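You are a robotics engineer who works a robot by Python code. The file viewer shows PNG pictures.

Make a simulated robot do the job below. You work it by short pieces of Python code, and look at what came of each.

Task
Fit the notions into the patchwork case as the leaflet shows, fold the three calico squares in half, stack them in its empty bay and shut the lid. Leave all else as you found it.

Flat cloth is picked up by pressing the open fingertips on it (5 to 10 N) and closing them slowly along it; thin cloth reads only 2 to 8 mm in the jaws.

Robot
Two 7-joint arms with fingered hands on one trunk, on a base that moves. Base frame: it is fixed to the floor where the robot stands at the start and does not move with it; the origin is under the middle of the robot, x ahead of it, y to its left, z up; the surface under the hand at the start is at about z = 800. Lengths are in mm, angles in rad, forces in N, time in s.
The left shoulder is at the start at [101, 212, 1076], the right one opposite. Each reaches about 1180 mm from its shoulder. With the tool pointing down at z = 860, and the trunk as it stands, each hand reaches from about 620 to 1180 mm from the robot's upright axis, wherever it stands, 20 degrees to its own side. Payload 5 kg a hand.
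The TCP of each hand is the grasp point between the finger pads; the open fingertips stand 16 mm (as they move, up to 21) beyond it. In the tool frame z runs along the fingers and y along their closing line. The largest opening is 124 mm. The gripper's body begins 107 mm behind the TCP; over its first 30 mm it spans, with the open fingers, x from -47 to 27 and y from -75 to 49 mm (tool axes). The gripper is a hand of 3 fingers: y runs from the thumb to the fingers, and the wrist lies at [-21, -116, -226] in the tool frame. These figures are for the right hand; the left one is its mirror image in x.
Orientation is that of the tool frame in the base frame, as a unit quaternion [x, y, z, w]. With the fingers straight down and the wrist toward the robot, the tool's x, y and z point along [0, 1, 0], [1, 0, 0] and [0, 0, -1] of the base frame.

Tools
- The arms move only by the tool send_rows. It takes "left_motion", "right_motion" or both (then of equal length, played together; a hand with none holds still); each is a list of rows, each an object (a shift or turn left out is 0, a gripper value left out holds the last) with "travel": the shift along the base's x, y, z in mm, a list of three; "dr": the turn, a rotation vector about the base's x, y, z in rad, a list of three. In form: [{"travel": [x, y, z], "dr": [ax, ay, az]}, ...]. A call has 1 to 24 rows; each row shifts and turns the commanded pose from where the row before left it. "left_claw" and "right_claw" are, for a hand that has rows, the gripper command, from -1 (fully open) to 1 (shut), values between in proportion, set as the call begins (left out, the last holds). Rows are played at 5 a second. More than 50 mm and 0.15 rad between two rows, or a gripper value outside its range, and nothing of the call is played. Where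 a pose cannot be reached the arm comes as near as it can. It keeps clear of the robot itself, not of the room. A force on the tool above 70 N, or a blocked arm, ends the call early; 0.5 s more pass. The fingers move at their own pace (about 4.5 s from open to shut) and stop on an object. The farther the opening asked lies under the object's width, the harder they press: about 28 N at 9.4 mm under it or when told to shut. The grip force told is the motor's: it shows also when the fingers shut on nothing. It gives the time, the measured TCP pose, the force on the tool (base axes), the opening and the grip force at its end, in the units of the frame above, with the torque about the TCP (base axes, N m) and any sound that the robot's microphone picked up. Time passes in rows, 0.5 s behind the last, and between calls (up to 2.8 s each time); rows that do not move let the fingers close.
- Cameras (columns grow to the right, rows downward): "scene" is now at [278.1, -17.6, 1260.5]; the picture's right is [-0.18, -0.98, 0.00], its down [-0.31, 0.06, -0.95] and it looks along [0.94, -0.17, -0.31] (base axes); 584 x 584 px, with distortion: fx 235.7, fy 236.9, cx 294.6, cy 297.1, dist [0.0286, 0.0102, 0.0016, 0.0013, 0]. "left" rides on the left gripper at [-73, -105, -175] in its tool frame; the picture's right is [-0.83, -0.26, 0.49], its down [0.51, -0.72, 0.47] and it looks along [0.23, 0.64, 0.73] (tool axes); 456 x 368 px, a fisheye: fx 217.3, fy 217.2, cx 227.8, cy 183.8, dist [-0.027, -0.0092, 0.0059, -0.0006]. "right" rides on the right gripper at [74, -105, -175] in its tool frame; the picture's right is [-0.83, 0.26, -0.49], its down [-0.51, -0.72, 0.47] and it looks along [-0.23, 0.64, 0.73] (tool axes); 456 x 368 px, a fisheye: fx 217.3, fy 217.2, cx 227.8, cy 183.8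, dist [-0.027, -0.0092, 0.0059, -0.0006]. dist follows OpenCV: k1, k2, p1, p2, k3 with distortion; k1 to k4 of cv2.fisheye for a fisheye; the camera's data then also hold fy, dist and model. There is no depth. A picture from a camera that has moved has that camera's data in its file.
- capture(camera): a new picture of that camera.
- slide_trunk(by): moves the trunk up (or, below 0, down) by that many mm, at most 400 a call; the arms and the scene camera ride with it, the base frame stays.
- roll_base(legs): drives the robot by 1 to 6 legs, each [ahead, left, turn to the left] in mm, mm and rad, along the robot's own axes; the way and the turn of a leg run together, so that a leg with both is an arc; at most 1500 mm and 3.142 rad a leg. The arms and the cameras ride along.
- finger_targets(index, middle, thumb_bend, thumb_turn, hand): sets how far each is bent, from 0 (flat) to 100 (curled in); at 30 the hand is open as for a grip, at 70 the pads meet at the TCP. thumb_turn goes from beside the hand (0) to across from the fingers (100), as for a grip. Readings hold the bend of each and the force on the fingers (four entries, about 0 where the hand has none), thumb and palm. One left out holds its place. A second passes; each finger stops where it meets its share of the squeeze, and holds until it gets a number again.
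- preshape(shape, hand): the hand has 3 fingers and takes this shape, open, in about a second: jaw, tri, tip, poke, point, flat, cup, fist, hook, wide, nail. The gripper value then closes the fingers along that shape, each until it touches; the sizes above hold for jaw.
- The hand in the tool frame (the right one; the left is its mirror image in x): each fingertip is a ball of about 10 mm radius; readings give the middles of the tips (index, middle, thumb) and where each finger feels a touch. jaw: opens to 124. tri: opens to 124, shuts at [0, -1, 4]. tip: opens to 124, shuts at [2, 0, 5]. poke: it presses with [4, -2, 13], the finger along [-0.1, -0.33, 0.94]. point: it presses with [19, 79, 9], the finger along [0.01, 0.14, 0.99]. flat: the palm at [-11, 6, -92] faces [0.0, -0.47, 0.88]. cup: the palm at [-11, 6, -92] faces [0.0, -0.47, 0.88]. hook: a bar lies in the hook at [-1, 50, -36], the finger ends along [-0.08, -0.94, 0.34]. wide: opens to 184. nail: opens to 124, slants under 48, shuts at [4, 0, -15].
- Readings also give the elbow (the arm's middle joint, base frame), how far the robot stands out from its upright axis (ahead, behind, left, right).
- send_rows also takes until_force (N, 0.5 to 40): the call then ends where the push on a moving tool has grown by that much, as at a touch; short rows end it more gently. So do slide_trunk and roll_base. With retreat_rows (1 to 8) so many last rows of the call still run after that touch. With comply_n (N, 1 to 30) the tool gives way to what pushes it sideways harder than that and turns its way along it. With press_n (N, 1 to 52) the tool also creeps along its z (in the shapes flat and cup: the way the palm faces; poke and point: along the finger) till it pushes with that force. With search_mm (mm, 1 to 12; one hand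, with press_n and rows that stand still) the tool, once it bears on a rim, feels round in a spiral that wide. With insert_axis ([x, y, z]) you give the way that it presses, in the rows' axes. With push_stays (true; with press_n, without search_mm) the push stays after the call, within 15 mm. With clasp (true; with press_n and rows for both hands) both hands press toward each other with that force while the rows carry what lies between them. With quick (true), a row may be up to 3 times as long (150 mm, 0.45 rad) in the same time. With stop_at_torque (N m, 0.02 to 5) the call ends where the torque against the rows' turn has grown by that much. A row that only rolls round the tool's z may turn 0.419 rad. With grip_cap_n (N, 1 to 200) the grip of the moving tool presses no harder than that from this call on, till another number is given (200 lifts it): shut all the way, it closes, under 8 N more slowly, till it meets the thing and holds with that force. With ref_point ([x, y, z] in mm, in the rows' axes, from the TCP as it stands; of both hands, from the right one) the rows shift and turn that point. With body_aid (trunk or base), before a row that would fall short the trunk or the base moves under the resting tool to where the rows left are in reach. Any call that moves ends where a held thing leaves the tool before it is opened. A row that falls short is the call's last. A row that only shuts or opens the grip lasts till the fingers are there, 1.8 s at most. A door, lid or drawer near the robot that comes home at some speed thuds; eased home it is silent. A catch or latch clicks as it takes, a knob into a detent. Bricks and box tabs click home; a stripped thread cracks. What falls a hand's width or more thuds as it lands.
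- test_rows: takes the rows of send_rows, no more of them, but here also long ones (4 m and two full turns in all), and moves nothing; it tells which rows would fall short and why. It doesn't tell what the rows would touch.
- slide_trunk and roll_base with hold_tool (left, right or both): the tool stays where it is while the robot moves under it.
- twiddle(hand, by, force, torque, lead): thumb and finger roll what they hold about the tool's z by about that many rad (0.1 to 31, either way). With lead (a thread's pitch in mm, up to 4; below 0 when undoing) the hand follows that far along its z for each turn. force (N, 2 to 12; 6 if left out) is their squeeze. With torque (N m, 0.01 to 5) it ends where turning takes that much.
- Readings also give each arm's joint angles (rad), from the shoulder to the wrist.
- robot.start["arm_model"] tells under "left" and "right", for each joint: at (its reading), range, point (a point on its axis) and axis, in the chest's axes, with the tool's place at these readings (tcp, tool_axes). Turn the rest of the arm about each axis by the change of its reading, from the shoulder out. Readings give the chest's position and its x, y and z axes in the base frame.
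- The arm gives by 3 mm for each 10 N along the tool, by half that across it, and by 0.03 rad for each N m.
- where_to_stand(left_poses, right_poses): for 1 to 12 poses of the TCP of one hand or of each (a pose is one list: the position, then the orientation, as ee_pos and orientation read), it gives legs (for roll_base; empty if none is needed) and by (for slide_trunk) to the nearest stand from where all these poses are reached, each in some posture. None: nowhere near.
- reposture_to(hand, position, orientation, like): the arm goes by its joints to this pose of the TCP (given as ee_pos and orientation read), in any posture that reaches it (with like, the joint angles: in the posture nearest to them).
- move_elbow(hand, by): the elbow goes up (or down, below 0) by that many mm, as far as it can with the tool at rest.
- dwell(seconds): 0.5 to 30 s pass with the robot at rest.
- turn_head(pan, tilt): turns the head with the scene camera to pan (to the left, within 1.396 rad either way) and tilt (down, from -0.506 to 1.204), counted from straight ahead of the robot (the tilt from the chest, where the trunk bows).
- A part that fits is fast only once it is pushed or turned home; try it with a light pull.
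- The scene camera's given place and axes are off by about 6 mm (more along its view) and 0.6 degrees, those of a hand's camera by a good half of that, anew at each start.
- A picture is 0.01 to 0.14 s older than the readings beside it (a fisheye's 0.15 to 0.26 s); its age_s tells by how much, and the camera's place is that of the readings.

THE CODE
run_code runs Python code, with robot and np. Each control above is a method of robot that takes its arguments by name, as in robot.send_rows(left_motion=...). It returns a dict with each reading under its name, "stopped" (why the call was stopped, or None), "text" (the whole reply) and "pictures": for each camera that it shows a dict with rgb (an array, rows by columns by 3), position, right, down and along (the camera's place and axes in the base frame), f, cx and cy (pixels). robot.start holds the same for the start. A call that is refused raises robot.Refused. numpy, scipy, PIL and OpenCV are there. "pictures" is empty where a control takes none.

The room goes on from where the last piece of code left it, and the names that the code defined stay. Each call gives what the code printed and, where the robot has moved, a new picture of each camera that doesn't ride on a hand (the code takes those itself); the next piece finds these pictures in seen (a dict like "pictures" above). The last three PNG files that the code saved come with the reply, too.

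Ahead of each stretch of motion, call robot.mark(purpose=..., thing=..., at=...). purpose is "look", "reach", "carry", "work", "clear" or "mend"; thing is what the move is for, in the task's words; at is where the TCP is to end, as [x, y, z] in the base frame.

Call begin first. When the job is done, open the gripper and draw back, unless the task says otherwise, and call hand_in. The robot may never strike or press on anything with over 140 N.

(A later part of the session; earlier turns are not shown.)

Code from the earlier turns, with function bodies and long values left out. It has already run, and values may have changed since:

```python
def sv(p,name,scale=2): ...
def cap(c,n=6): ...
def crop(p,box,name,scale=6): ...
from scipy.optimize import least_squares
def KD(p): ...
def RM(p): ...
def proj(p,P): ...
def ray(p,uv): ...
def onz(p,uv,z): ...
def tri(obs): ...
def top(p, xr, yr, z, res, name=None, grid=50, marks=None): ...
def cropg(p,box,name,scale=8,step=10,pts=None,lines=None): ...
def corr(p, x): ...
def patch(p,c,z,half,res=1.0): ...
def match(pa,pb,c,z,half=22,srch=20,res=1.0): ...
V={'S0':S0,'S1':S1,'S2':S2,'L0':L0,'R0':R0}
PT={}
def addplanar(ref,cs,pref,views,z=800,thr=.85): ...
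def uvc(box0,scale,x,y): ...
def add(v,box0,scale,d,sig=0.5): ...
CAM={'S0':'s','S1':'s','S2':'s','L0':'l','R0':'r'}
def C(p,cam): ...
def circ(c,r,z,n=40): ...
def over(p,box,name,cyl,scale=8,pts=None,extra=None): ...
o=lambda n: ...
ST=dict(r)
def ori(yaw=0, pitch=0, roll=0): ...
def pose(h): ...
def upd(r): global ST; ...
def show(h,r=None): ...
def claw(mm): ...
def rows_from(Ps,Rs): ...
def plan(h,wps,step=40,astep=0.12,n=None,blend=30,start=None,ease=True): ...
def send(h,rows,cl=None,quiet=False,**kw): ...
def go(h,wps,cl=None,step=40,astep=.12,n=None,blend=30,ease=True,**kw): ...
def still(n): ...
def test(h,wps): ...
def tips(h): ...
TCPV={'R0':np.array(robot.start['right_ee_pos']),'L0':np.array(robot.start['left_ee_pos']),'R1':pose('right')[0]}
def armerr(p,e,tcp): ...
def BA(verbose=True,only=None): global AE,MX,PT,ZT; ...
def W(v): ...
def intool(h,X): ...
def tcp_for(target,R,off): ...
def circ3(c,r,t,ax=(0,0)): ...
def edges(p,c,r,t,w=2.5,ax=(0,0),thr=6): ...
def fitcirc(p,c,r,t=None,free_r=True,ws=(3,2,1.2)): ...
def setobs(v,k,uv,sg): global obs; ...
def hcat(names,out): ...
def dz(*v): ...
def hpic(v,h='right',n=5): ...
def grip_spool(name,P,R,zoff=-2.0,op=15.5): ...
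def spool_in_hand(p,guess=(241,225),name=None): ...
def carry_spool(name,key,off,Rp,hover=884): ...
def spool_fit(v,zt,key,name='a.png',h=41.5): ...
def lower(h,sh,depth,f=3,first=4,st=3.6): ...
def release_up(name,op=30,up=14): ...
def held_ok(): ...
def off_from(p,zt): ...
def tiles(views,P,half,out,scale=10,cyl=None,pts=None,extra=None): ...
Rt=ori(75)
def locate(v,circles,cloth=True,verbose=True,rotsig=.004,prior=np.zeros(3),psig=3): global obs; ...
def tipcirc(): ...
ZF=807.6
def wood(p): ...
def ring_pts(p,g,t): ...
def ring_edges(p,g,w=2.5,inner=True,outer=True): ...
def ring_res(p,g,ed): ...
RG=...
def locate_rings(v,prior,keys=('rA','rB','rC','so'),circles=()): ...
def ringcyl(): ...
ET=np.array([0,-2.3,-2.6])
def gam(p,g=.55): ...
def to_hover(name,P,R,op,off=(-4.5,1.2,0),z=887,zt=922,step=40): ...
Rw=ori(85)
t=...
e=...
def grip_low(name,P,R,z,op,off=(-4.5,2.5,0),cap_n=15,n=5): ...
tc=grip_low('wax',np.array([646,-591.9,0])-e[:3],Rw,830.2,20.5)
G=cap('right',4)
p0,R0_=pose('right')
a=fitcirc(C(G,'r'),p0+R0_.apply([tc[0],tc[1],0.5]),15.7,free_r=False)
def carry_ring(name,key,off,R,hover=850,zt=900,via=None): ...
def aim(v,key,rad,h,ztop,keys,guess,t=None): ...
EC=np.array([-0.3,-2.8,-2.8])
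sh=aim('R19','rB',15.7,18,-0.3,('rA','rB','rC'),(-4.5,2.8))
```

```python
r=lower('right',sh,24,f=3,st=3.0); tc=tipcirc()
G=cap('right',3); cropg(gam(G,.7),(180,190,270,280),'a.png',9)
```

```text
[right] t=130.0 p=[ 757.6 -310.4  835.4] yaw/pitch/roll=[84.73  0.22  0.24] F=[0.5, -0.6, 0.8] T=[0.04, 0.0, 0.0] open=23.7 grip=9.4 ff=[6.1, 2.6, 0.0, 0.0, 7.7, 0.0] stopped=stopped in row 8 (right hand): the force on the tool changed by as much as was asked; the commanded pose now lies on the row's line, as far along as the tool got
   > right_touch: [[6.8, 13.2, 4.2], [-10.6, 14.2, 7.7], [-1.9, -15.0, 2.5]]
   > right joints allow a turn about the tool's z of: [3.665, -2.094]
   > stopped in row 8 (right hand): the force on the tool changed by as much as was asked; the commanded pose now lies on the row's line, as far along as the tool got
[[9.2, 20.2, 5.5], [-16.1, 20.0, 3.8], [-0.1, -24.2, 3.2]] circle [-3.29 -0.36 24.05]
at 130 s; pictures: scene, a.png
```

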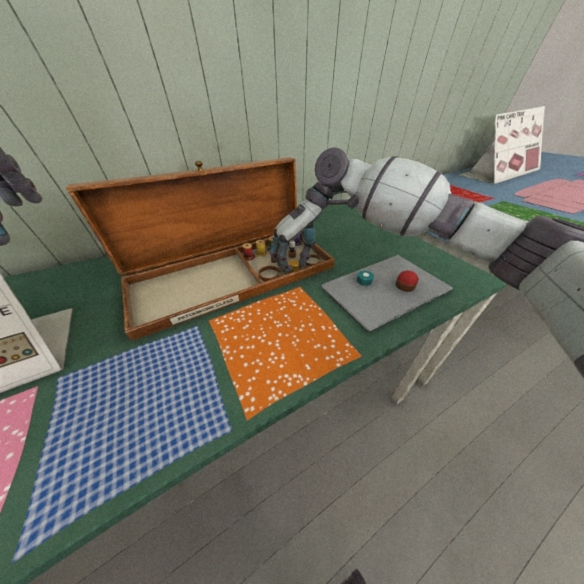

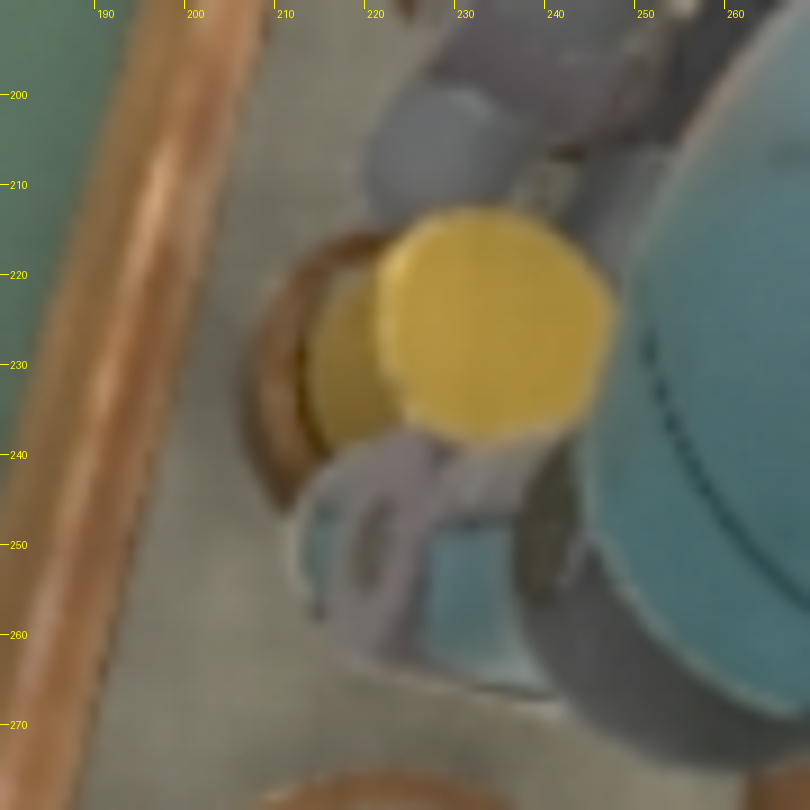

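```python
sh=aim('R20','rB',15.7,18,-0.3,('rB','rC'),(-4.5,2.8))
p0,R0_=pose('right'); X=np.r_[RG['rB'][:2]-sh,p0[2]+AE['R20'][2]+.3]
over(gam(W('R20'),.7),(200,205,255,255),'a.png',[(RG['rB'][0],RG['rB'][1],rr,813.8,813.8) for rr in(16.9,21.4)]+[(X[0],X[1],15.6,X[2]-18,X[2]-18)],18)
S=cap('scene',10); over(gam(C(S,'s'),.7),(275,245,315,285),'b.png',[(RG['rB'][0],RG['rB'][1],21.4,813.8,813.8),(X[0],X[1],15.6,X[2]-18,X[2])],18)
```

```text
R20 arm err [-1.5394 -2.6323 -3.1866  0.0006 -0.0002 -0.0009] {'rB': 17, 'rC': 91} 0.35
(array([ 762.14, -308.05,  835.69]), 15.7, np.float64(0.15032308985772913), 42) [-4.31  2.76 -0.3 ]
top [ 760.6  -310.68  832.51] shift [ 1.39 -0.53]
at 130 s; pictures: a.png, b.png
```

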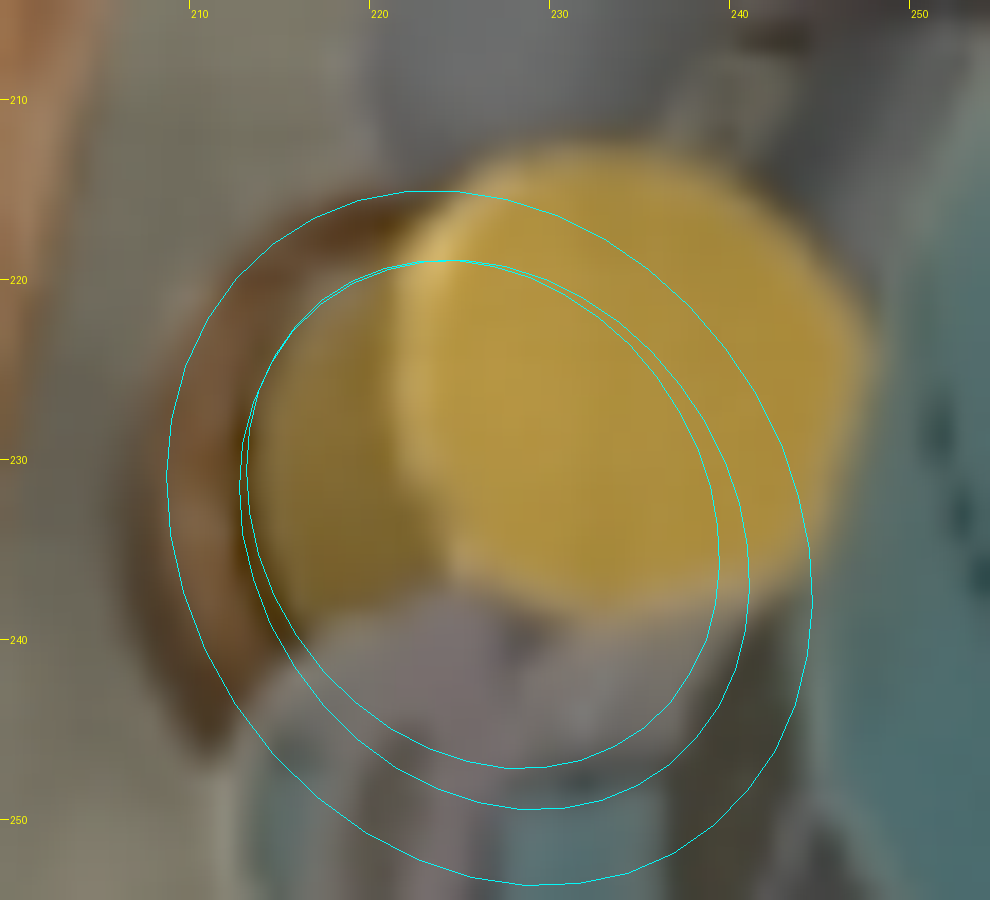

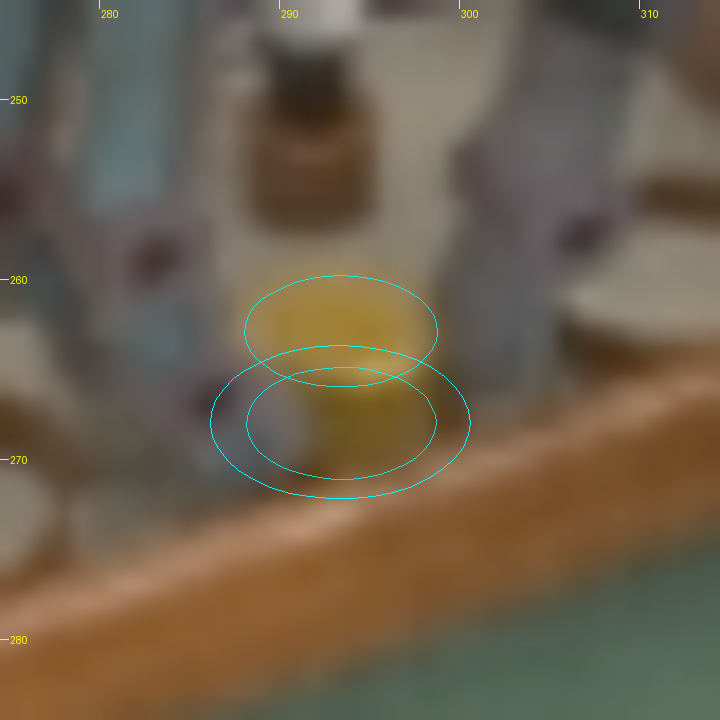

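```python
robot.mark(purpose="clear", thing="wax", at=[758,-310.6,836])
r=send('right',[{'travel':[0.5,-0.3,0],'dr':[0,0,0]}]+still(3),cl=claw(31))
hpic('R21'); AE['R21']=AE['R20']
over(gam(W('R21'),.7),(195,200,260,260),'a.png',[(RG['rB'][0],RG['rB'][1],15.6,ZF+18,ZF+18)],14)
```

```text
[right] t=131.8 p=[ 758.4 -311.1  835.5] yaw/pitch/roll=[84.73  0.1   0.23] F=[-0.1, -0.2, 0.0] T=[0.01, -0.01, -0.01] open=29.9 grip=0.0 ff=[0.1, 0.0, 0.0, 0.0, 0.1, 0.0] stopped=None
   > left_mean force: [-0.03, 0.34, -0.76]
   > right_mean force: [-0.03, -0.23, -0.06]
   > right joints allow a turn about the tool's z of: [3.665, -2.094]
at 132 s; pictures: scene, a.png
```

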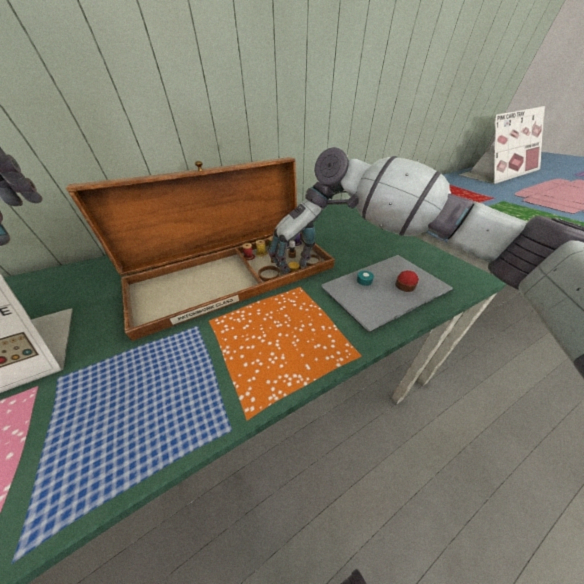

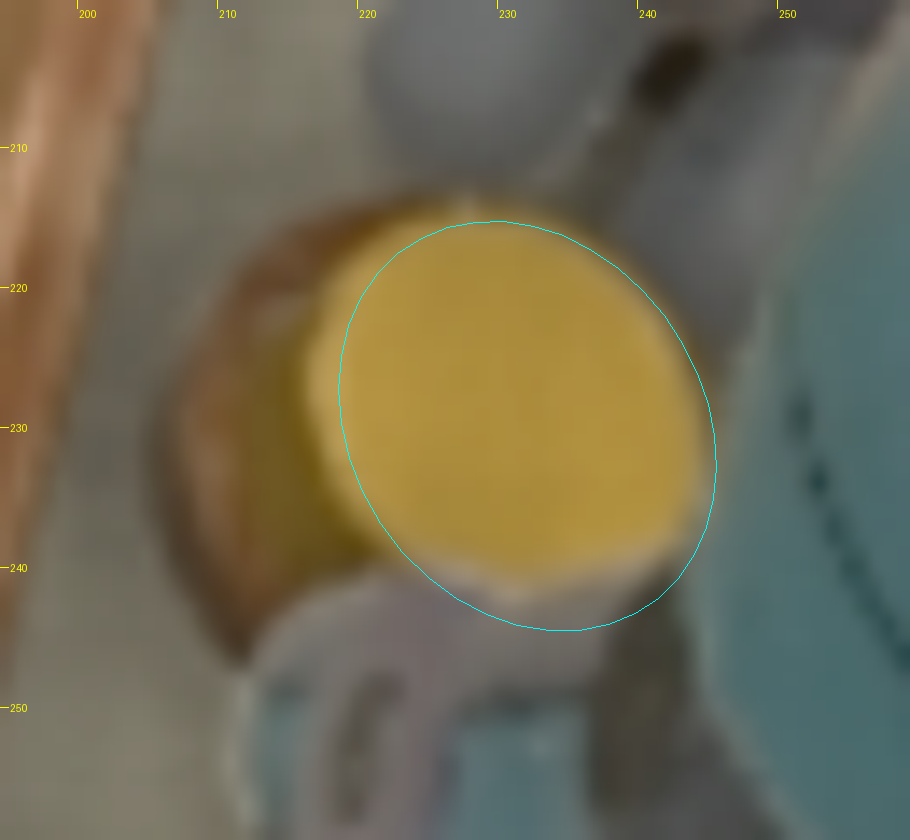

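```python
Rq=ori(45); PT['tapec']=np.array([619.8,-459.6,829.5]); ET=np.array([0,-1.2,-2.0])
robot.mark(purpose="clear", thing="wax", at=[758,-311,880])
to_hover('tape measure',PT['tapec']-ET,Rq,56,off=(-4.3,2.8,0),z=866,zt=895)
hpic('R22'); e=locate('R22',[('tape',8.05)],prior=ET,psig=2)
a=fitcirc(W('R22'),PT['tapec'],21.7); print(a)
over(W('R22'),(60,40,400,330),'a.png',[(551.3,-542,25.5,809.5,829),(619.8,-459.6,21.7,809.5,829.5),(762,-311.2,15.6,825.6,825.6)],4,pts=tips('right')+e[:3])
```

```text
[right] t=134.3 p=[ 614.4 -457.8  865.9] yaw/pitch/roll=[45.08  0.02  0.26] F=[-0.1, 0.0, 0.0] T=[0.01, -0.02, 0.0] open=53.3 grip=0.1 ff=[0.1, 0.1, 0.0, 0.1, 0.0, 0.0] stopped=None
   > left_mean force: [0.18, 0.17, 0.17]
   > right_mean force: [-0.06, -0.15, -0.08]
   > right joints allow a turn about the tool's z of: [2.094, -2.793]
R22 arm err [ 0.2001 -2.0074 -2.4114  0.0009 -0.0002 -0.0033] 37
{'tape': [-0.1, -0.1]}
(array([ 619.89, -459.69,  829.5 ]), np.float64(21.83843186343079), np.float64(0.11262216696284574), 55)
at 134 s; pictures: scene, a.png
```

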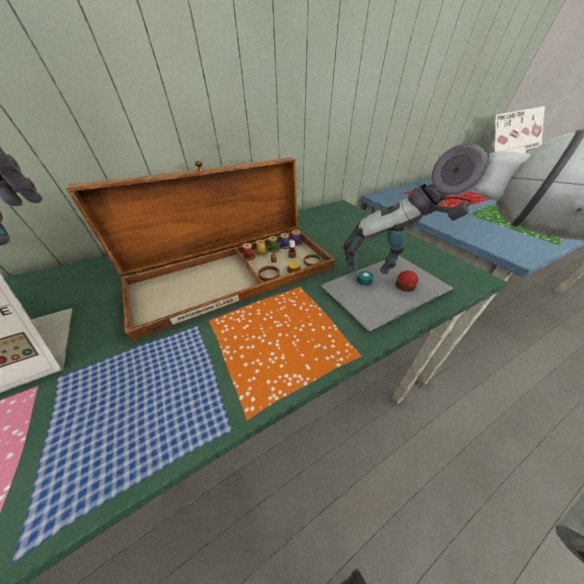

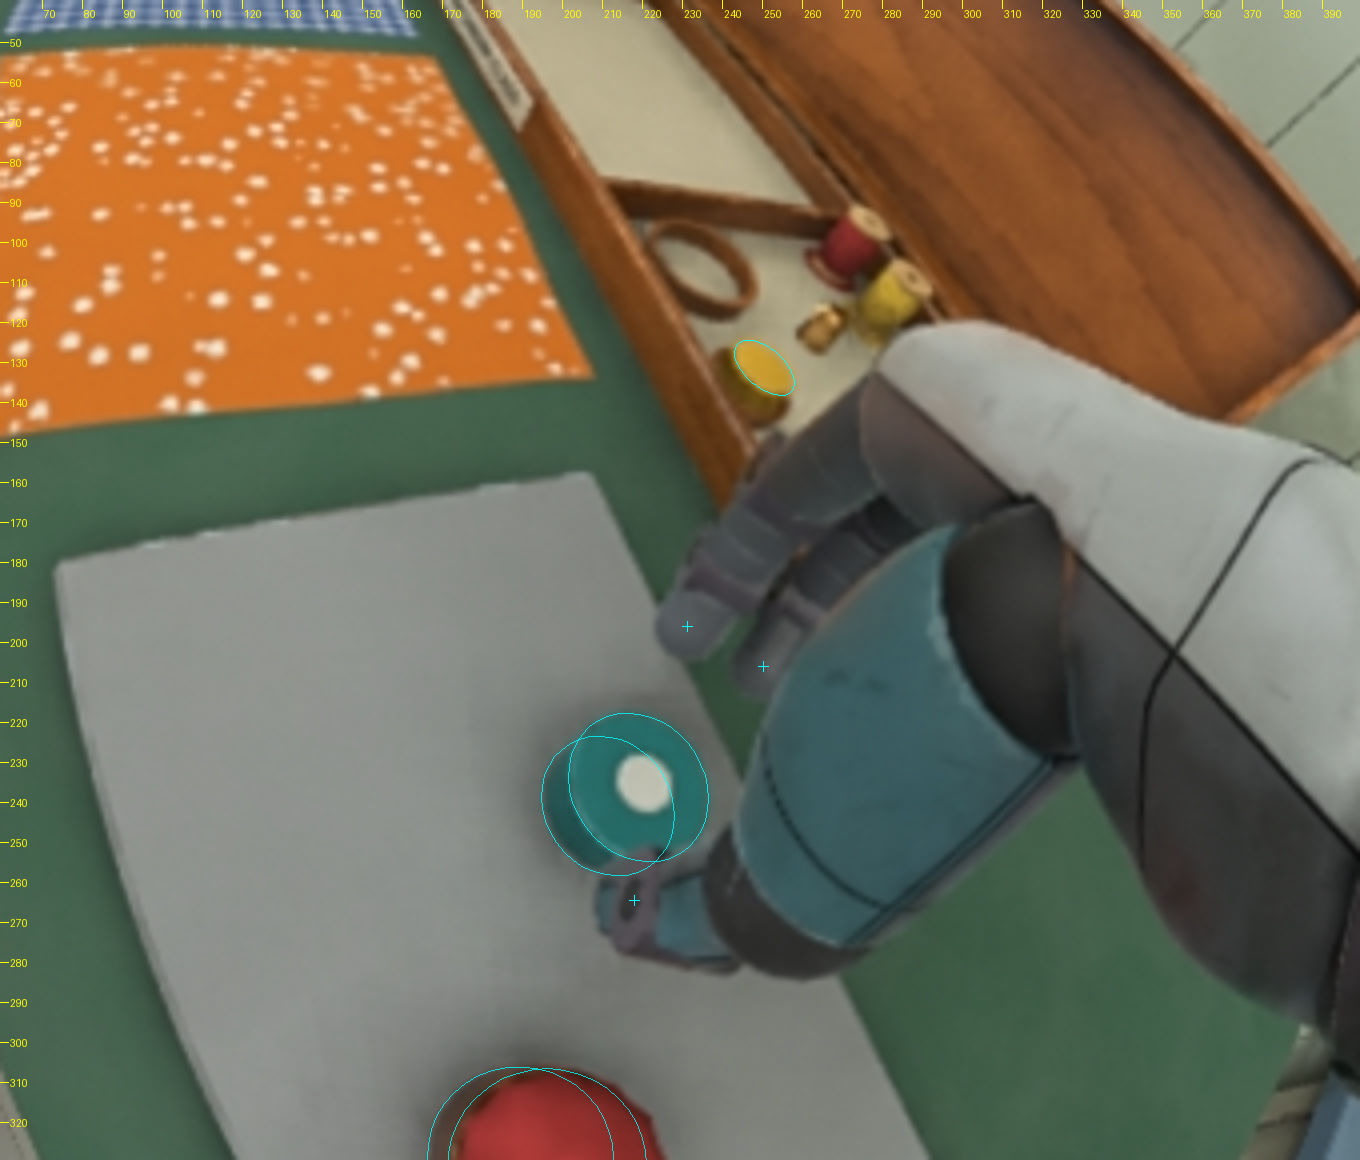

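```python
tc=grip_low('tape measure',np.array([619.8,-459.6,0])-e[:3],Rq,832.6,32,off=(-4.0,2.8,0))
G=cap('right',4); p0,R0_=pose('right')
ztT=p0[2]+e[2]-829.5
a=fitcirc(C(G,'r'),p0+R0_.apply([-4,2.8,ztT]),21.7,free_r=False); offQ=intool('right',a[0]); print(a,offQ)
ff=ST['right_finger forces']
if min(ff[0],ff[1])>1.2 and ff[4]>4:
    EC=np.array([-1.0,-1.6,-3.0])
    carry_ring('tape measure','rC',offQ,Rq,hover=858,zt=895)
    sh=aim('R23','rC',21.7,20,ztT,('rA','rC'),offQ)
else: over(C(G,'r'),(190,190,270,270),'a.png',[(a[0][0],a[0][1],21.7,a[0][2]-20,a[0][2])],9)
```

```text
[right] t=136.1 p=[ 613.9 -456.1  833. ] yaw/pitch/roll=[45.08 -0.02 -0.26] F=[0.0, -0.2, 0.2] T=[0.01, 0.01, 0.01] open=53.3 grip=0.0 ff=[0.1, 0.1, 0.0, 0.0, 0.1, 0.0] stopped=None
   > right joints allow a turn about the tool's z of: [2.094, -2.793]
[right] t=138.1 p=[ 614.1 -456.1  833.2] yaw/pitch/roll=[45.08  0.13 -0.32] F=[0.1, -0.1, 0.2] T=[0.0, 0.03, 0.03] open=33.8 grip=5.3 ff=[1.4, 2.5, 0.1, 0.0, 4.0, 0.1] stopped=None
   > left_mean force: [0.13, 0.18, 0.18]
   > right_mean force: [0.06, -0.16, 0.16]
   > right_touch: [[4.7, 15.9, 5.6], [-14.1, 19.3, 5.2], [-1.5, -19.9, 2.8]]
   > right joints allow a turn about the tool's z of: [2.094, -2.793]
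[[9.3, 24.4, 4.8], [-16.2, 25.9, 4.8], [0.4, -28.9, 3.3]] circle [-4.97 -0.61 28.79]
(array([ 621.29, -460.22,  831.94]), 21.7, np.float64(0.18779929331639011), 39) [-7.99  2.16  1.31]
at 138 s; pictures: scene, a.png
```

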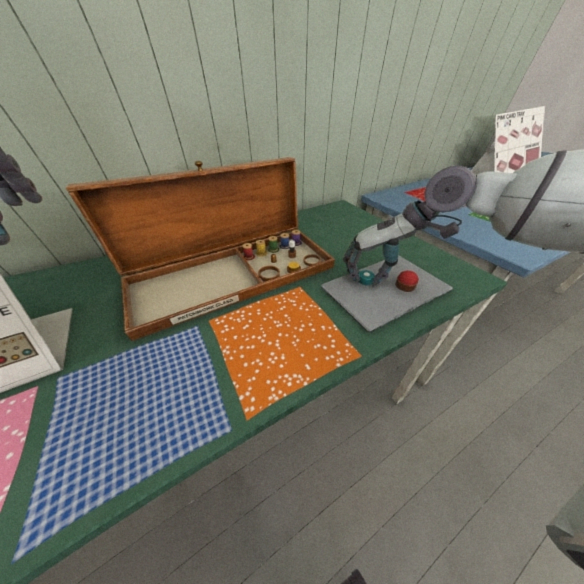

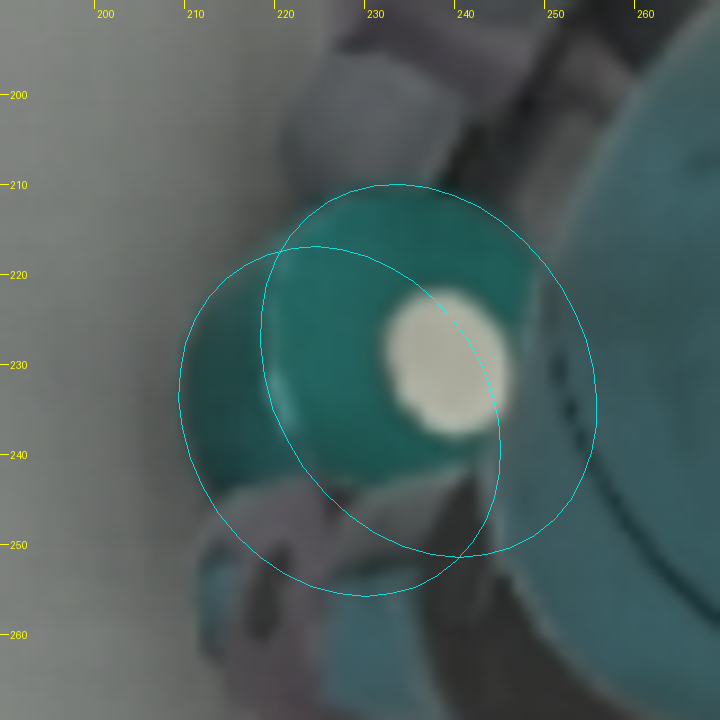

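```python
send('right',still(2),cl=claw(28.8)); tc=tipcirc()
G=cap('right',4); p0,R0_=pose('right')
a=fitcirc(C(G,'r'),p0+R0_.apply([-8,2.2,ztT-2.4]),8.05,free_r=False); offQ=intool('right',a[0]); print(a,offQ)
ff=ST['right_finger forces']
if min(ff[0],ff[1])>1.2 and ff[4]>4 and offQ[0]>-11:
    EC=np.array([-1.0,-1.6,-3.0])
    carry_ring('tape measure','rC',offQ,Rq,hover=858,zt=895)
    sh=aim('R23','rC',8.05,0,ztT-2.4,('rA','rC'),offQ)
    p0,R0_=pose('right'); X=np.r_[RG['rC'][:2]-sh,p0[2]+AE['R23'][2]-ztT]
    over(gam(W('R23'),.75),(150,150,300,310),'a.png',ringcyl()+[(X[0],X[1],21.7,X[2]-20,X[2])],7)
else: cropg(G,(190,190,270,270),'a.png',9)
```

```text
[right] t=138.7 p=[ 614.1 -456.2  833.2] yaw/pitch/roll=[45.08  0.13 -0.32] F=[0.1, -0.2, 0.1] T=[0.02, 0.03, 0.02] open=33.5 grip=11.1 ff=[5.2, 4.8, 0.1, 0.0, 9.6, 0.0] stopped=None
   > left_mean force: [0.12, 0.18, 0.17]
   > right_mean force: [0.08, -0.17, 0.14]
   > right_touch: [[5.5, 16.0, 4.1], [-14.2, 18.8, 3.5], [-2.5, -20.0, 3.4]]
   > right joints allow a turn about the tool's z of: [2.094, -2.793]
[[10.1, 21.7, 4.9], [-16.2, 25.9, 4.8], [-0.3, -28.2, 2.6]] circle [-6.97 -0.78 28.23]
(array([ 621.49, -460.36,  834.36]), 8.05, np.float64(0.10015249641056402), 60) [-8.17  2.27 -1.11]
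[right] t=141.3 p=[ 767.2 -377.2  857.8] yaw/pitch/roll=[45.08 -0.    0.  ] F=[0.0, -0.2, -0.1] T=[0.0, 0.01, 0.01] open=30.9 grip=7.4 ff=[4.2, 4.5, 0.0, 0.0, 7.6, 0.0] stopped=None
   > left_mean force: [-0.41, -0.2, -0.02]
   > right_mean force: [-0.02, -0.1, -0.28]
   > right_touch: [[5.4, 16.2, 5.9], [-13.7, 19.0, 6.1], [-1.8, -20.3, 4.4]]
   > right joints allow a turn about the tool's z of: [3.142, -2.618]
[298.0, -643.8, 1011.9]
[[9.4, 23.2, 5.2], [-16.2, 26.9, 4.3], [0.6, -29.0, 4.0]] circle [-7.14 -0.85 29.19]
R23 arm err [-2.0927 -1.566  -1.8718 -0.     -0.001  -0.0054] {'rA': 86, 'rC': 32} 0.39
(array([ 774.14, -381.25,  858.91]), 8.05, np.float64(0.10079108200348928), 60) [-7.77  2.03 -1.11]
top [ 772.04 -382.82  857.04] shift [1.72 0.53]
at 141 s; pictures: scene, a.png
```

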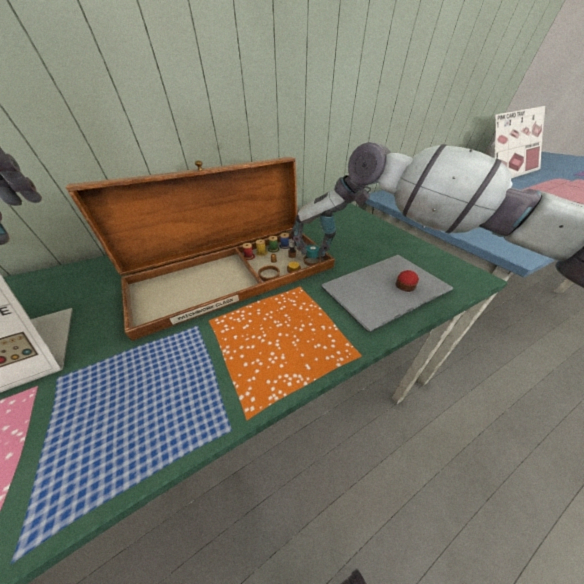

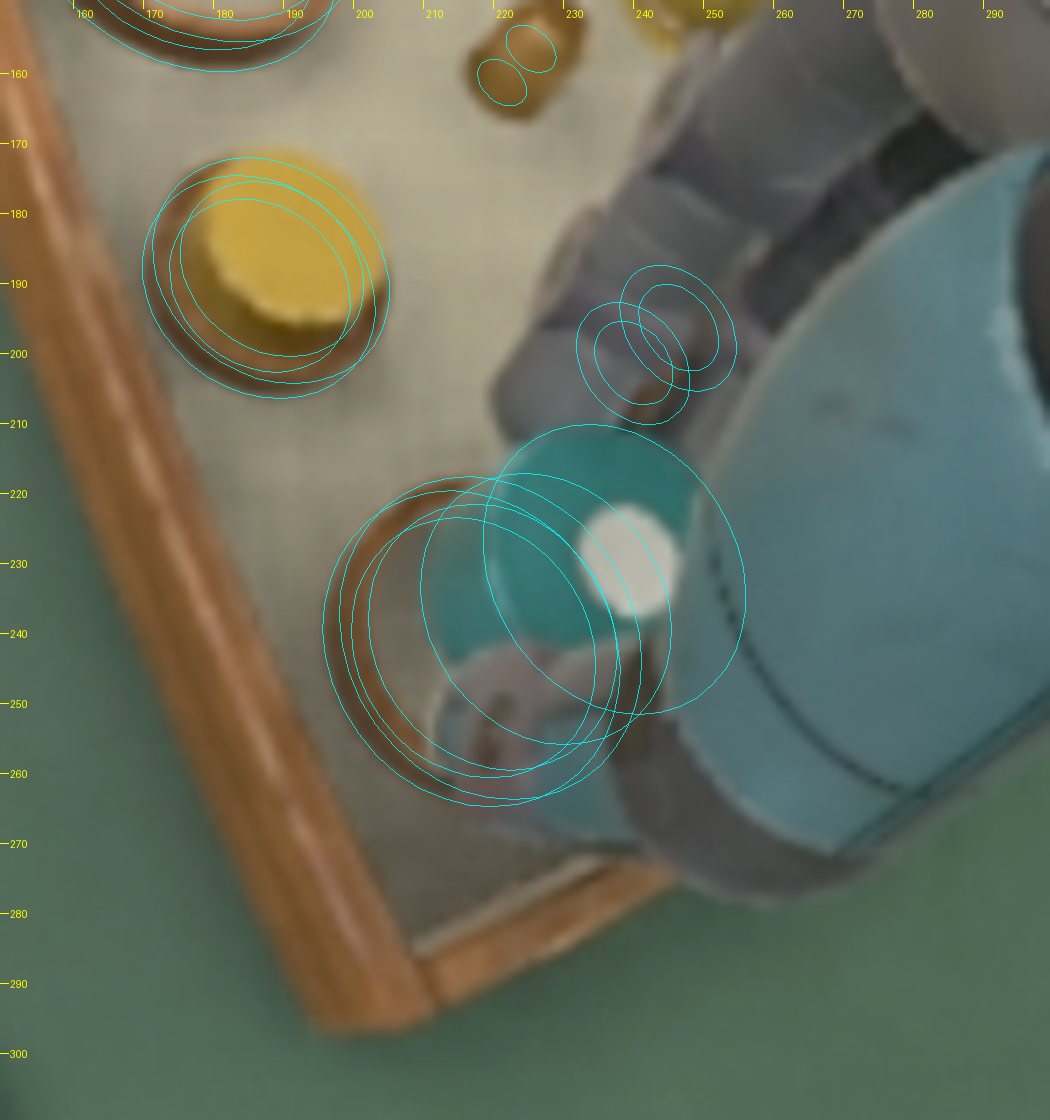

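```python
r=lower('right',np.array([1.4,0.3]),28,f=3,st=3.0); tc=tipcirc()
sh=aim('R24','rC',8.05,0,ztT-2.4,('rA','rC'),offQ)
p0,R0_=pose('right'); X=np.r_[RG['rC'][:2]-sh,p0[2]+AE['R24'][2]-ztT]
over(gam(W('R24'),.7),(185,190,265,290),'a.png',[(RG['rC'][0],RG['rC'][1],rr,814.6,814.6) for rr in(23,27.5)],10)
```

```text
[right] t=143.8 p=[ 769.2 -376.5  837. ] yaw/pitch/roll=[45.08 -0.    0.  ] F=[0.2, -0.3, 0.9] T=[0.0, 0.0, 0.0] open=32.8 grip=12.3 ff=[5.1, 6.6, 0.1, 0.0, 10.4, 0.0] stopped=stopped in row 10 (right hand): the force on the tool changed by as much as was asked; the commanded pose now lies on the row's line, as far along as the tool got
   > right_touch: [[4.9, 16.5, 3.7], [-14.3, 18.7, 5.9], [-1.8, -20.0, 3.6]]
   > right joints allow a turn about the tool's z of: [3.142, -2.618]
   > stopped in row 10 (right hand): the force on the tool changed by as much as was asked; the commanded pose now lies on the row's line, as far along as the tool got
[[8.9, 22.3, 4.2], [-17.3, 26.3, 4.9], [-0.1, -28.0, 3.6]] circle [-8.01 -0.63 28.49]
R24 arm err [-2.3417 -1.6697 -2.3721  0.0003 -0.0002 -0.0093] {'rA': 83, 'rC': 14} 0.41
(array([ 776.37, -380.98,  838.11]), 8.05, np.float64(0.19169734627154061), 60) [-8.24  1.89 -1.11]
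top [ 774.03 -382.65  835.74] shift [-0.27  0.36]
at 144 s; pictures: scene, a.png
```

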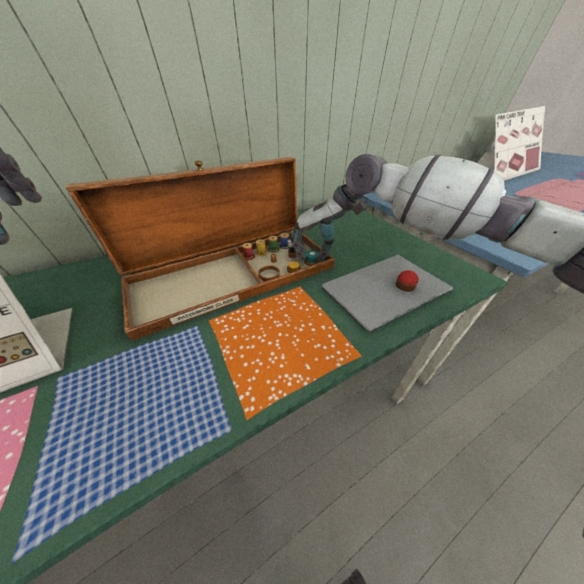

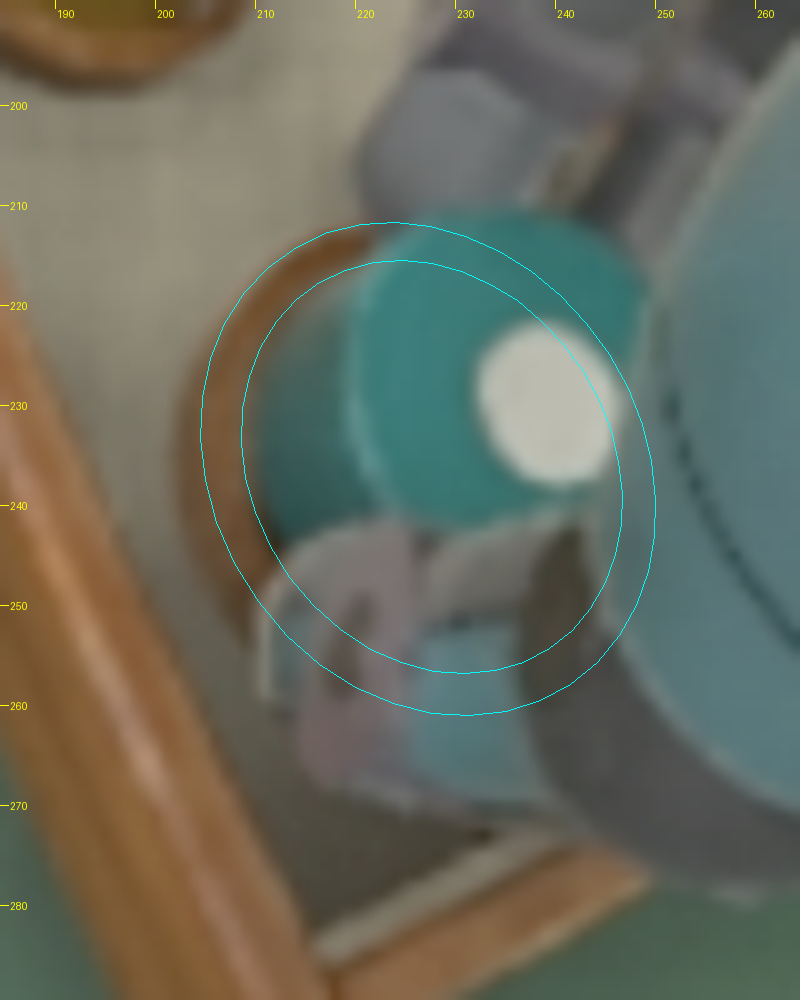

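```python
robot.mark(purpose="clear", thing="tape measure", at=[769,-376.5,837])
r=send('right',[{'travel':[-0.3,0.3,0],'dr':[0,0,0]}]+still(3),cl=claw(41))
hpic('R25'); AE['R25']=AE['R24']
over(gam(W('R25'),.7),(185,190,265,290),'a.png',[(RG['rC'][0],RG['rC'][1],21.7,ZF+20,ZF+20),(RG['rC'][0],RG['rC'][1],8,ZF+22.4,ZF+22.4)],10)
Rz=ori(-30)
t=test('right',[((767,-376,895),Rq),((560,-535,895),Rz),((552,-538,838),Rz),((552,-538,895),Rz),((774,-232,895),Rz),((774,-232,838),Rz)])
```

```text
[right] t=145.9 p=[ 768.5 -376.6  837.4] yaw/pitch/roll=[44.97 -0.21 -0.09] F=[-1.3, -1.3, 0.6] T=[0.07, -0.08, -0.01] open=39.8 grip=0.1 ff=[0.0, 1.6, 0.0, 0.0, 0.1, 0.0] stopped=None
   > left_mean force: [-0.25, 0.22, -0.07]
   > right_mean force: [-1.22, -1.79, 0.63]
   > right_touch: [-, [-17.0, 68.3, -27.8], -]
   > right joints allow a turn about the tool's z of: [3.142, -2.793]
every row is in reach
right fingertips at the last pose, as now bent (base frame): [[802.0, -238.0, 832.0], [792.0, -261.0, 832.0], [747.0, -216.0, 834.0]]
at 146 s; pictures: scene, a.png
```

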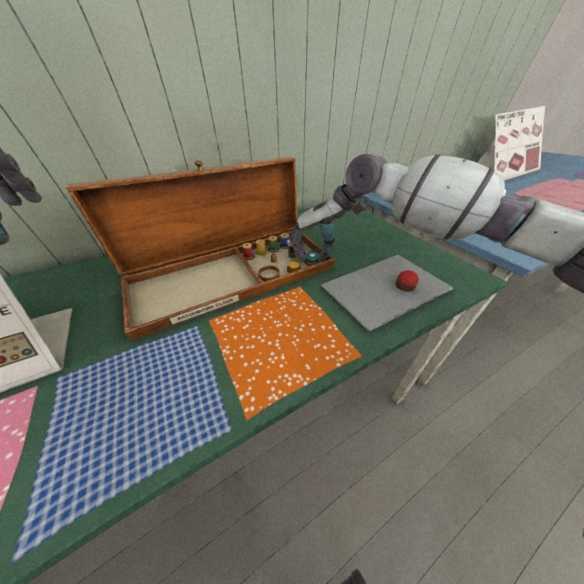

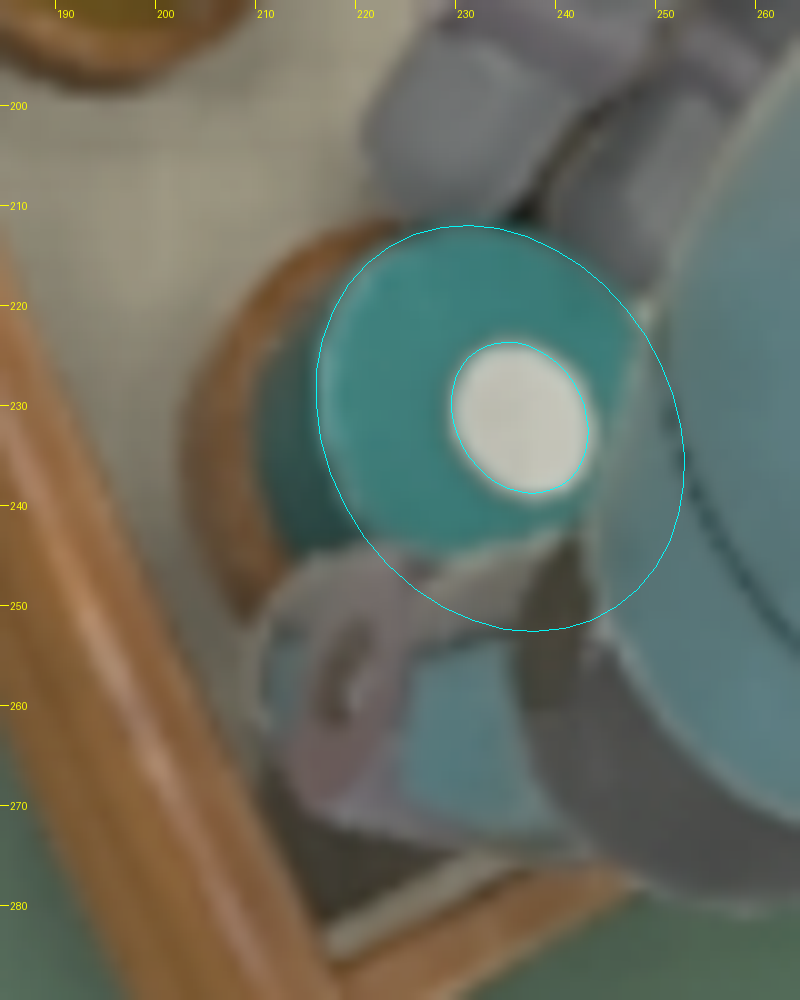

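```python
robot.mark(purpose="clear", thing="tape measure", at=[767,-378,858])
send('right',[{'travel':[-0.7,-0.7,3],'dr':[0,0,0]},{'travel':[-1,-1,8],'dr':[0,0,0]},{'travel':[-1,-1,12],'dr':[0,0,0]}],quiet=True)
PT['pin']=np.array([551.3,-542,829]); ET=np.array([1.5,1.0,-1.0])
to_hover('pincushion',PT['pin']-ET,Rz,66,off=(-3.5,2.8,0),z=878,zt=900)
print(ST['right_elbow'])
hpic('R26'); e=locate('R26',[],prior=ET,psig=2) if False else None
AE['R26']=np.r_[ET,0,0,0]
over(W('R26'),(30,10,400,330),'a.png',[(551.3,-542,25.5,809.5,829),(773.8,-382.3,21.7,827.6,827.6),(762,-311.2,15.6,825.6,825.6)],3,pts=tips('right')+ET)
```

```text
[right] t=150.6 p=[ 550.5 -538.8  877.4] yaw/pitch/roll=[-29.84   0.17   0.3 ] F=[0.0, 0.0, 0.1] T=[0.0, 0.01, 0.01] open=64.5 grip=0.2 ff=[0.1, 0.0, 0.1, 0.0, 0.0, 0.1] stopped=None
   > left_mean force: [0.02, -0.4, -0.27]
   > right_mean force: [0.01, 0.01, -0.09]
   > right joints allow a turn about the tool's z of: [0.873, -2.967]
[36.0, -684.0, 1127.0]
at 151 s; pictures: scene, a.png
```

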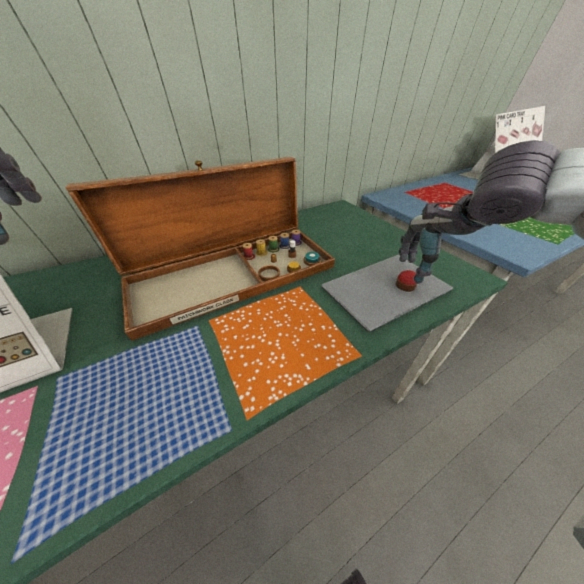

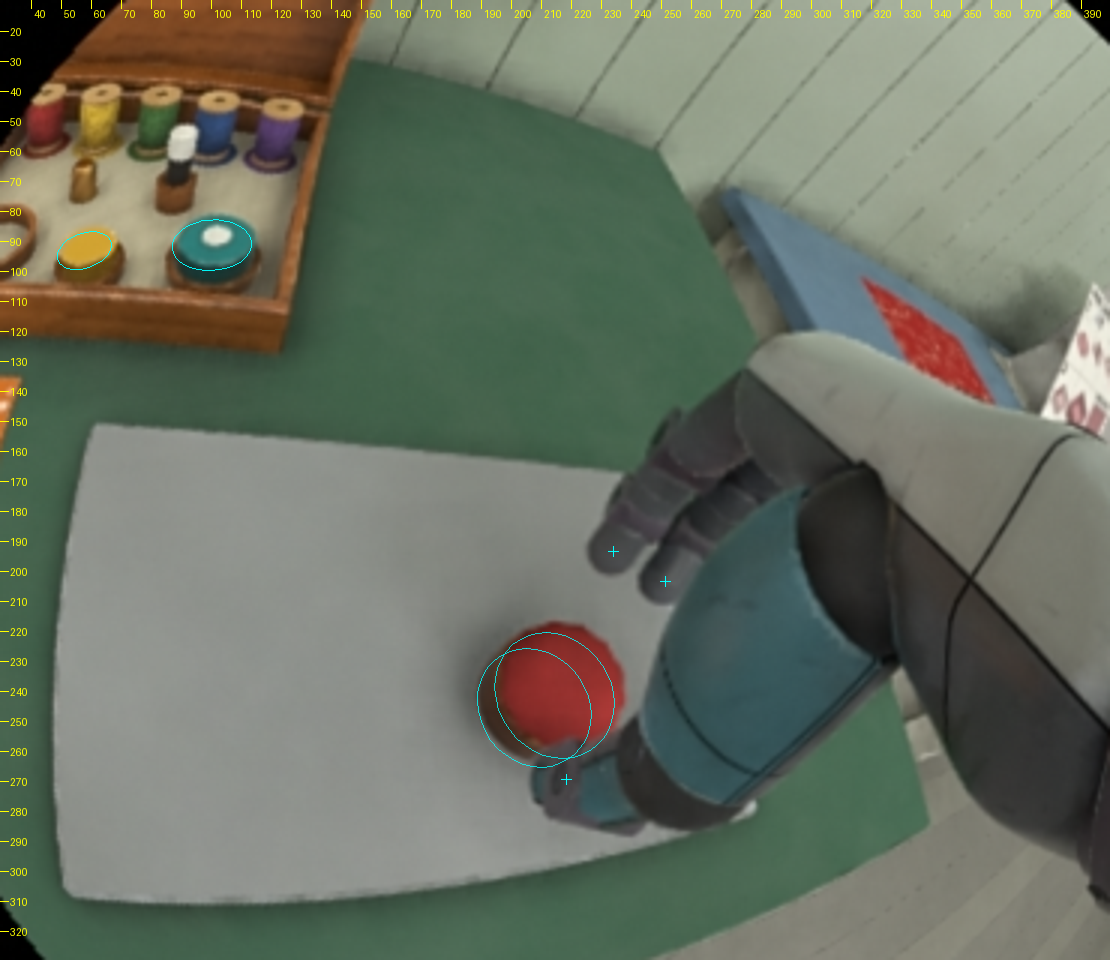

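```python
def locate_pts(v,F,prior,psig=2):
    q=C(V[v],CAM[v]); X=np.array([f[0] for f in F]); U=np.array([f[1] for f in F]); pa=np.array([psig]*3+[.004]*3); e0=np.r_[prior,0,0,0]
    s=least_squares(lambda e:np.concatenate([((proj(armerr(q,e,TCPV[v]),X)-U)/.5).ravel(),(e-e0)/pa]),e0,loss='soft_l1',x_scale=pa); AE[v]=s.x
    print(s.x,s.fun[:len(F)*2].round(1)); return s.x
# mat corners from earlier registered views
m1=tri([(W('R9'),uvc((40,20),4,203,553)),(W('R22'),uvc((60,40),4,593,471)),(W('R18'),uvc((60,60),4,768,258))]); print(m1)
m2=tri([(W('R5'),uvc((0,0),3,295,787)),(W('R22'),uvc((60,40),4,53,564)),(W('R18'),uvc((60,60),4,418,73))]); print(m2)
q=W('R26'); b=fitcirc(q,[773.8,-382.3,830],8.05,free_r=False,ws=(3,2,1))
e=locate_pts('R26',[(m1[0],uvc((30,10),3,92,422)),(m2[0],uvc((30,10),3,62,894)),(np.array([774,-382.5,830]),proj(q,b[0]))],ET)
def basefit(v,c,r):
    q=W(v); d=np.array(q['position'])-c; a0=np.arctan2(d[1],d[0]); return fitcirc(q,c,r,t=a0+np.linspace(-1.3,1.3,40),free_r=False,ws=(2,1.2,1))
for v in('R1','R18','R26'): print(v,basefit(v,np.array([551.3,-542,809.8]),25.5))
tiles(['R1','R18','R26'],(551,-542,825),30,'a.png',8,cyl=[(551.3,-542,25.5,809.5,829)])
```

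```text
(array([ 665.13, -347.23,  810.03]), [array([-0.3, -0.4]), array([0.3, 0.4]), array([-0.2, -0. ])])
(array([ 477.92, -351.67,  808.52]), [array([ 0.3, -0.5]), array([-0.1, -0.4]), array([-0.4,  0.1])])
[ 0.28  0.25 -1.89 -0.    0.    0.01] [ 0.5 -0.6  0.3  0.3 -1.3  0.4]
R1 (array([ 551.54, -541.92,  809.8 ]), 25.5, np.float64(0.1091741833279644), 38)
R18 (array([ 552.15, -541.24,  809.8 ]), 25.5, np.float64(0.10347581398912173), 38)
R26 (array([ 551.9 , -543.02,  809.8 ]), 25.5, np.float64(0.10128530431635445), 36)
at 151 s; pictures: a.png
```

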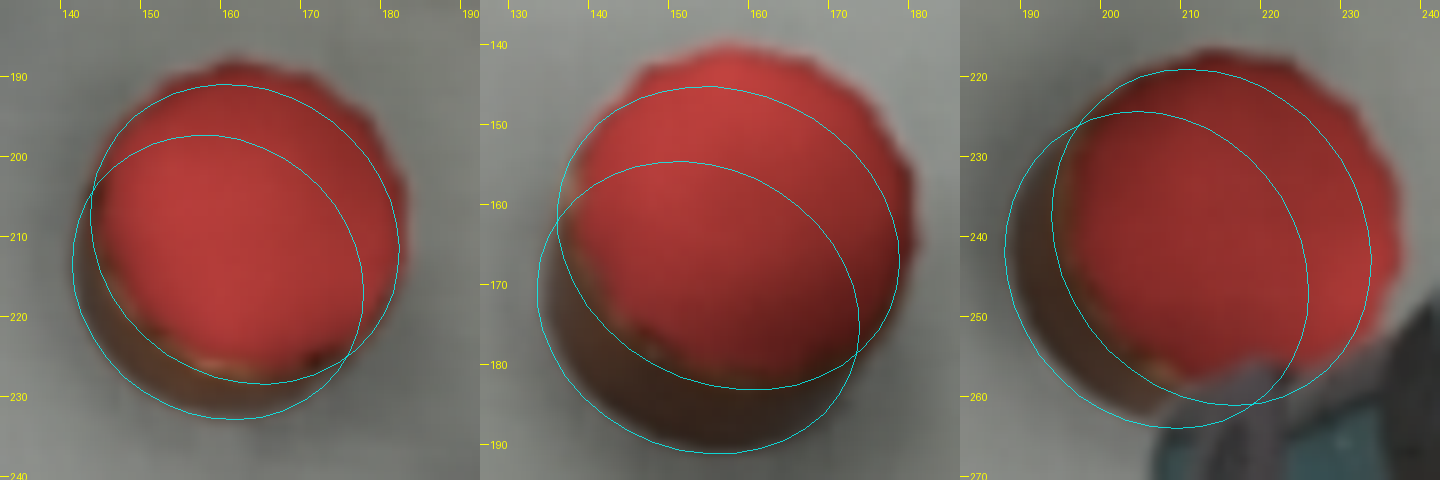

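```python
tc=grip_low('pincushion',np.array([551.9,-542.8,0])-e[:3],Rz,834.2,36.5,off=(-3.5,2.8,0))
G=cap('right',4); p0,R0_=pose('right'); zb=p0[2]+e[2]-809.8
def base_in_hand(p,guess):
    q=C(p,'r'); p0,R0_=pose('right'); c=p0+R0_.apply([guess[0],guess[1],zb]); d=np.array(q['position'])-c; a0=np.arctan2(d[1],d[0])
    t=a0+np.linspace(-1.5,1.5,60); uv=proj(q,circ3(c,25.5,t)); t=t[(uv[:,1]<244)&(uv[:,0]<220)]
    a=fitcirc(q,c,25.5,t=t,free_r=False,ws=(3.5,2,1.2)); print(a,intool('right',a[0])); return a[0]
X=base_in_hand(G,(-4.5,2.5)); offP=intool('right',X)
over(gam(C(G,'r'),.7),(190,190,270,270),'a.png',[(X[0],X[1],25.5,X[2],X[2]+19.5)],10)
```

```text
[right] t=152.5 p=[ 551.3 -538.3  834.4] yaw/pitch/roll=[-30.25  -0.34   0.33] F=[-0.1, 0.0, 0.3] T=[0.0, 0.01, 0.02] open=64.5 grip=0.0 ff=[0.0, 0.1, 0.1, 0.0, 0.0, 0.0] stopped=None
   > right joints allow a turn about the tool's z of: [1.047, -4.014]
[right] t=154.3 p=[ 551.1 -538.5  834.4] yaw/pitch/roll=[-30.25  -0.21  -0.14] F=[0.1, -0.1, 0.2] T=[0.01, 0.03, 0.02] open=44.2 grip=15.4 ff=[8.6, 3.6, 0.0, 0.1, 12.3, 0.0] stopped=None
   > left_mean force: [0.07, -0.44, -0.32]
   > right_mean force: [-0.07, -0.16, 0.19]
   > right_touch: [[6.6, 23.4, 4.7], [-11.7, 24.4, 3.7], [1.3, -23.7, 3.0]]
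   > right joints allow a turn about the tool's z of: [1.047, -4.014]
[[9.2, 31.5, 3.4], [-16.4, 31.4, 4.0], [0.0, -31.8, 2.9]] circle [-3.48  1.02 33.01]
(array([ 552.31, -543.37,  811.69]), 25.5, np.float64(0.12931627043440158), 29) [-3.54  3.58 22.7 ]
at 154 s; pictures: scene, a.png
```

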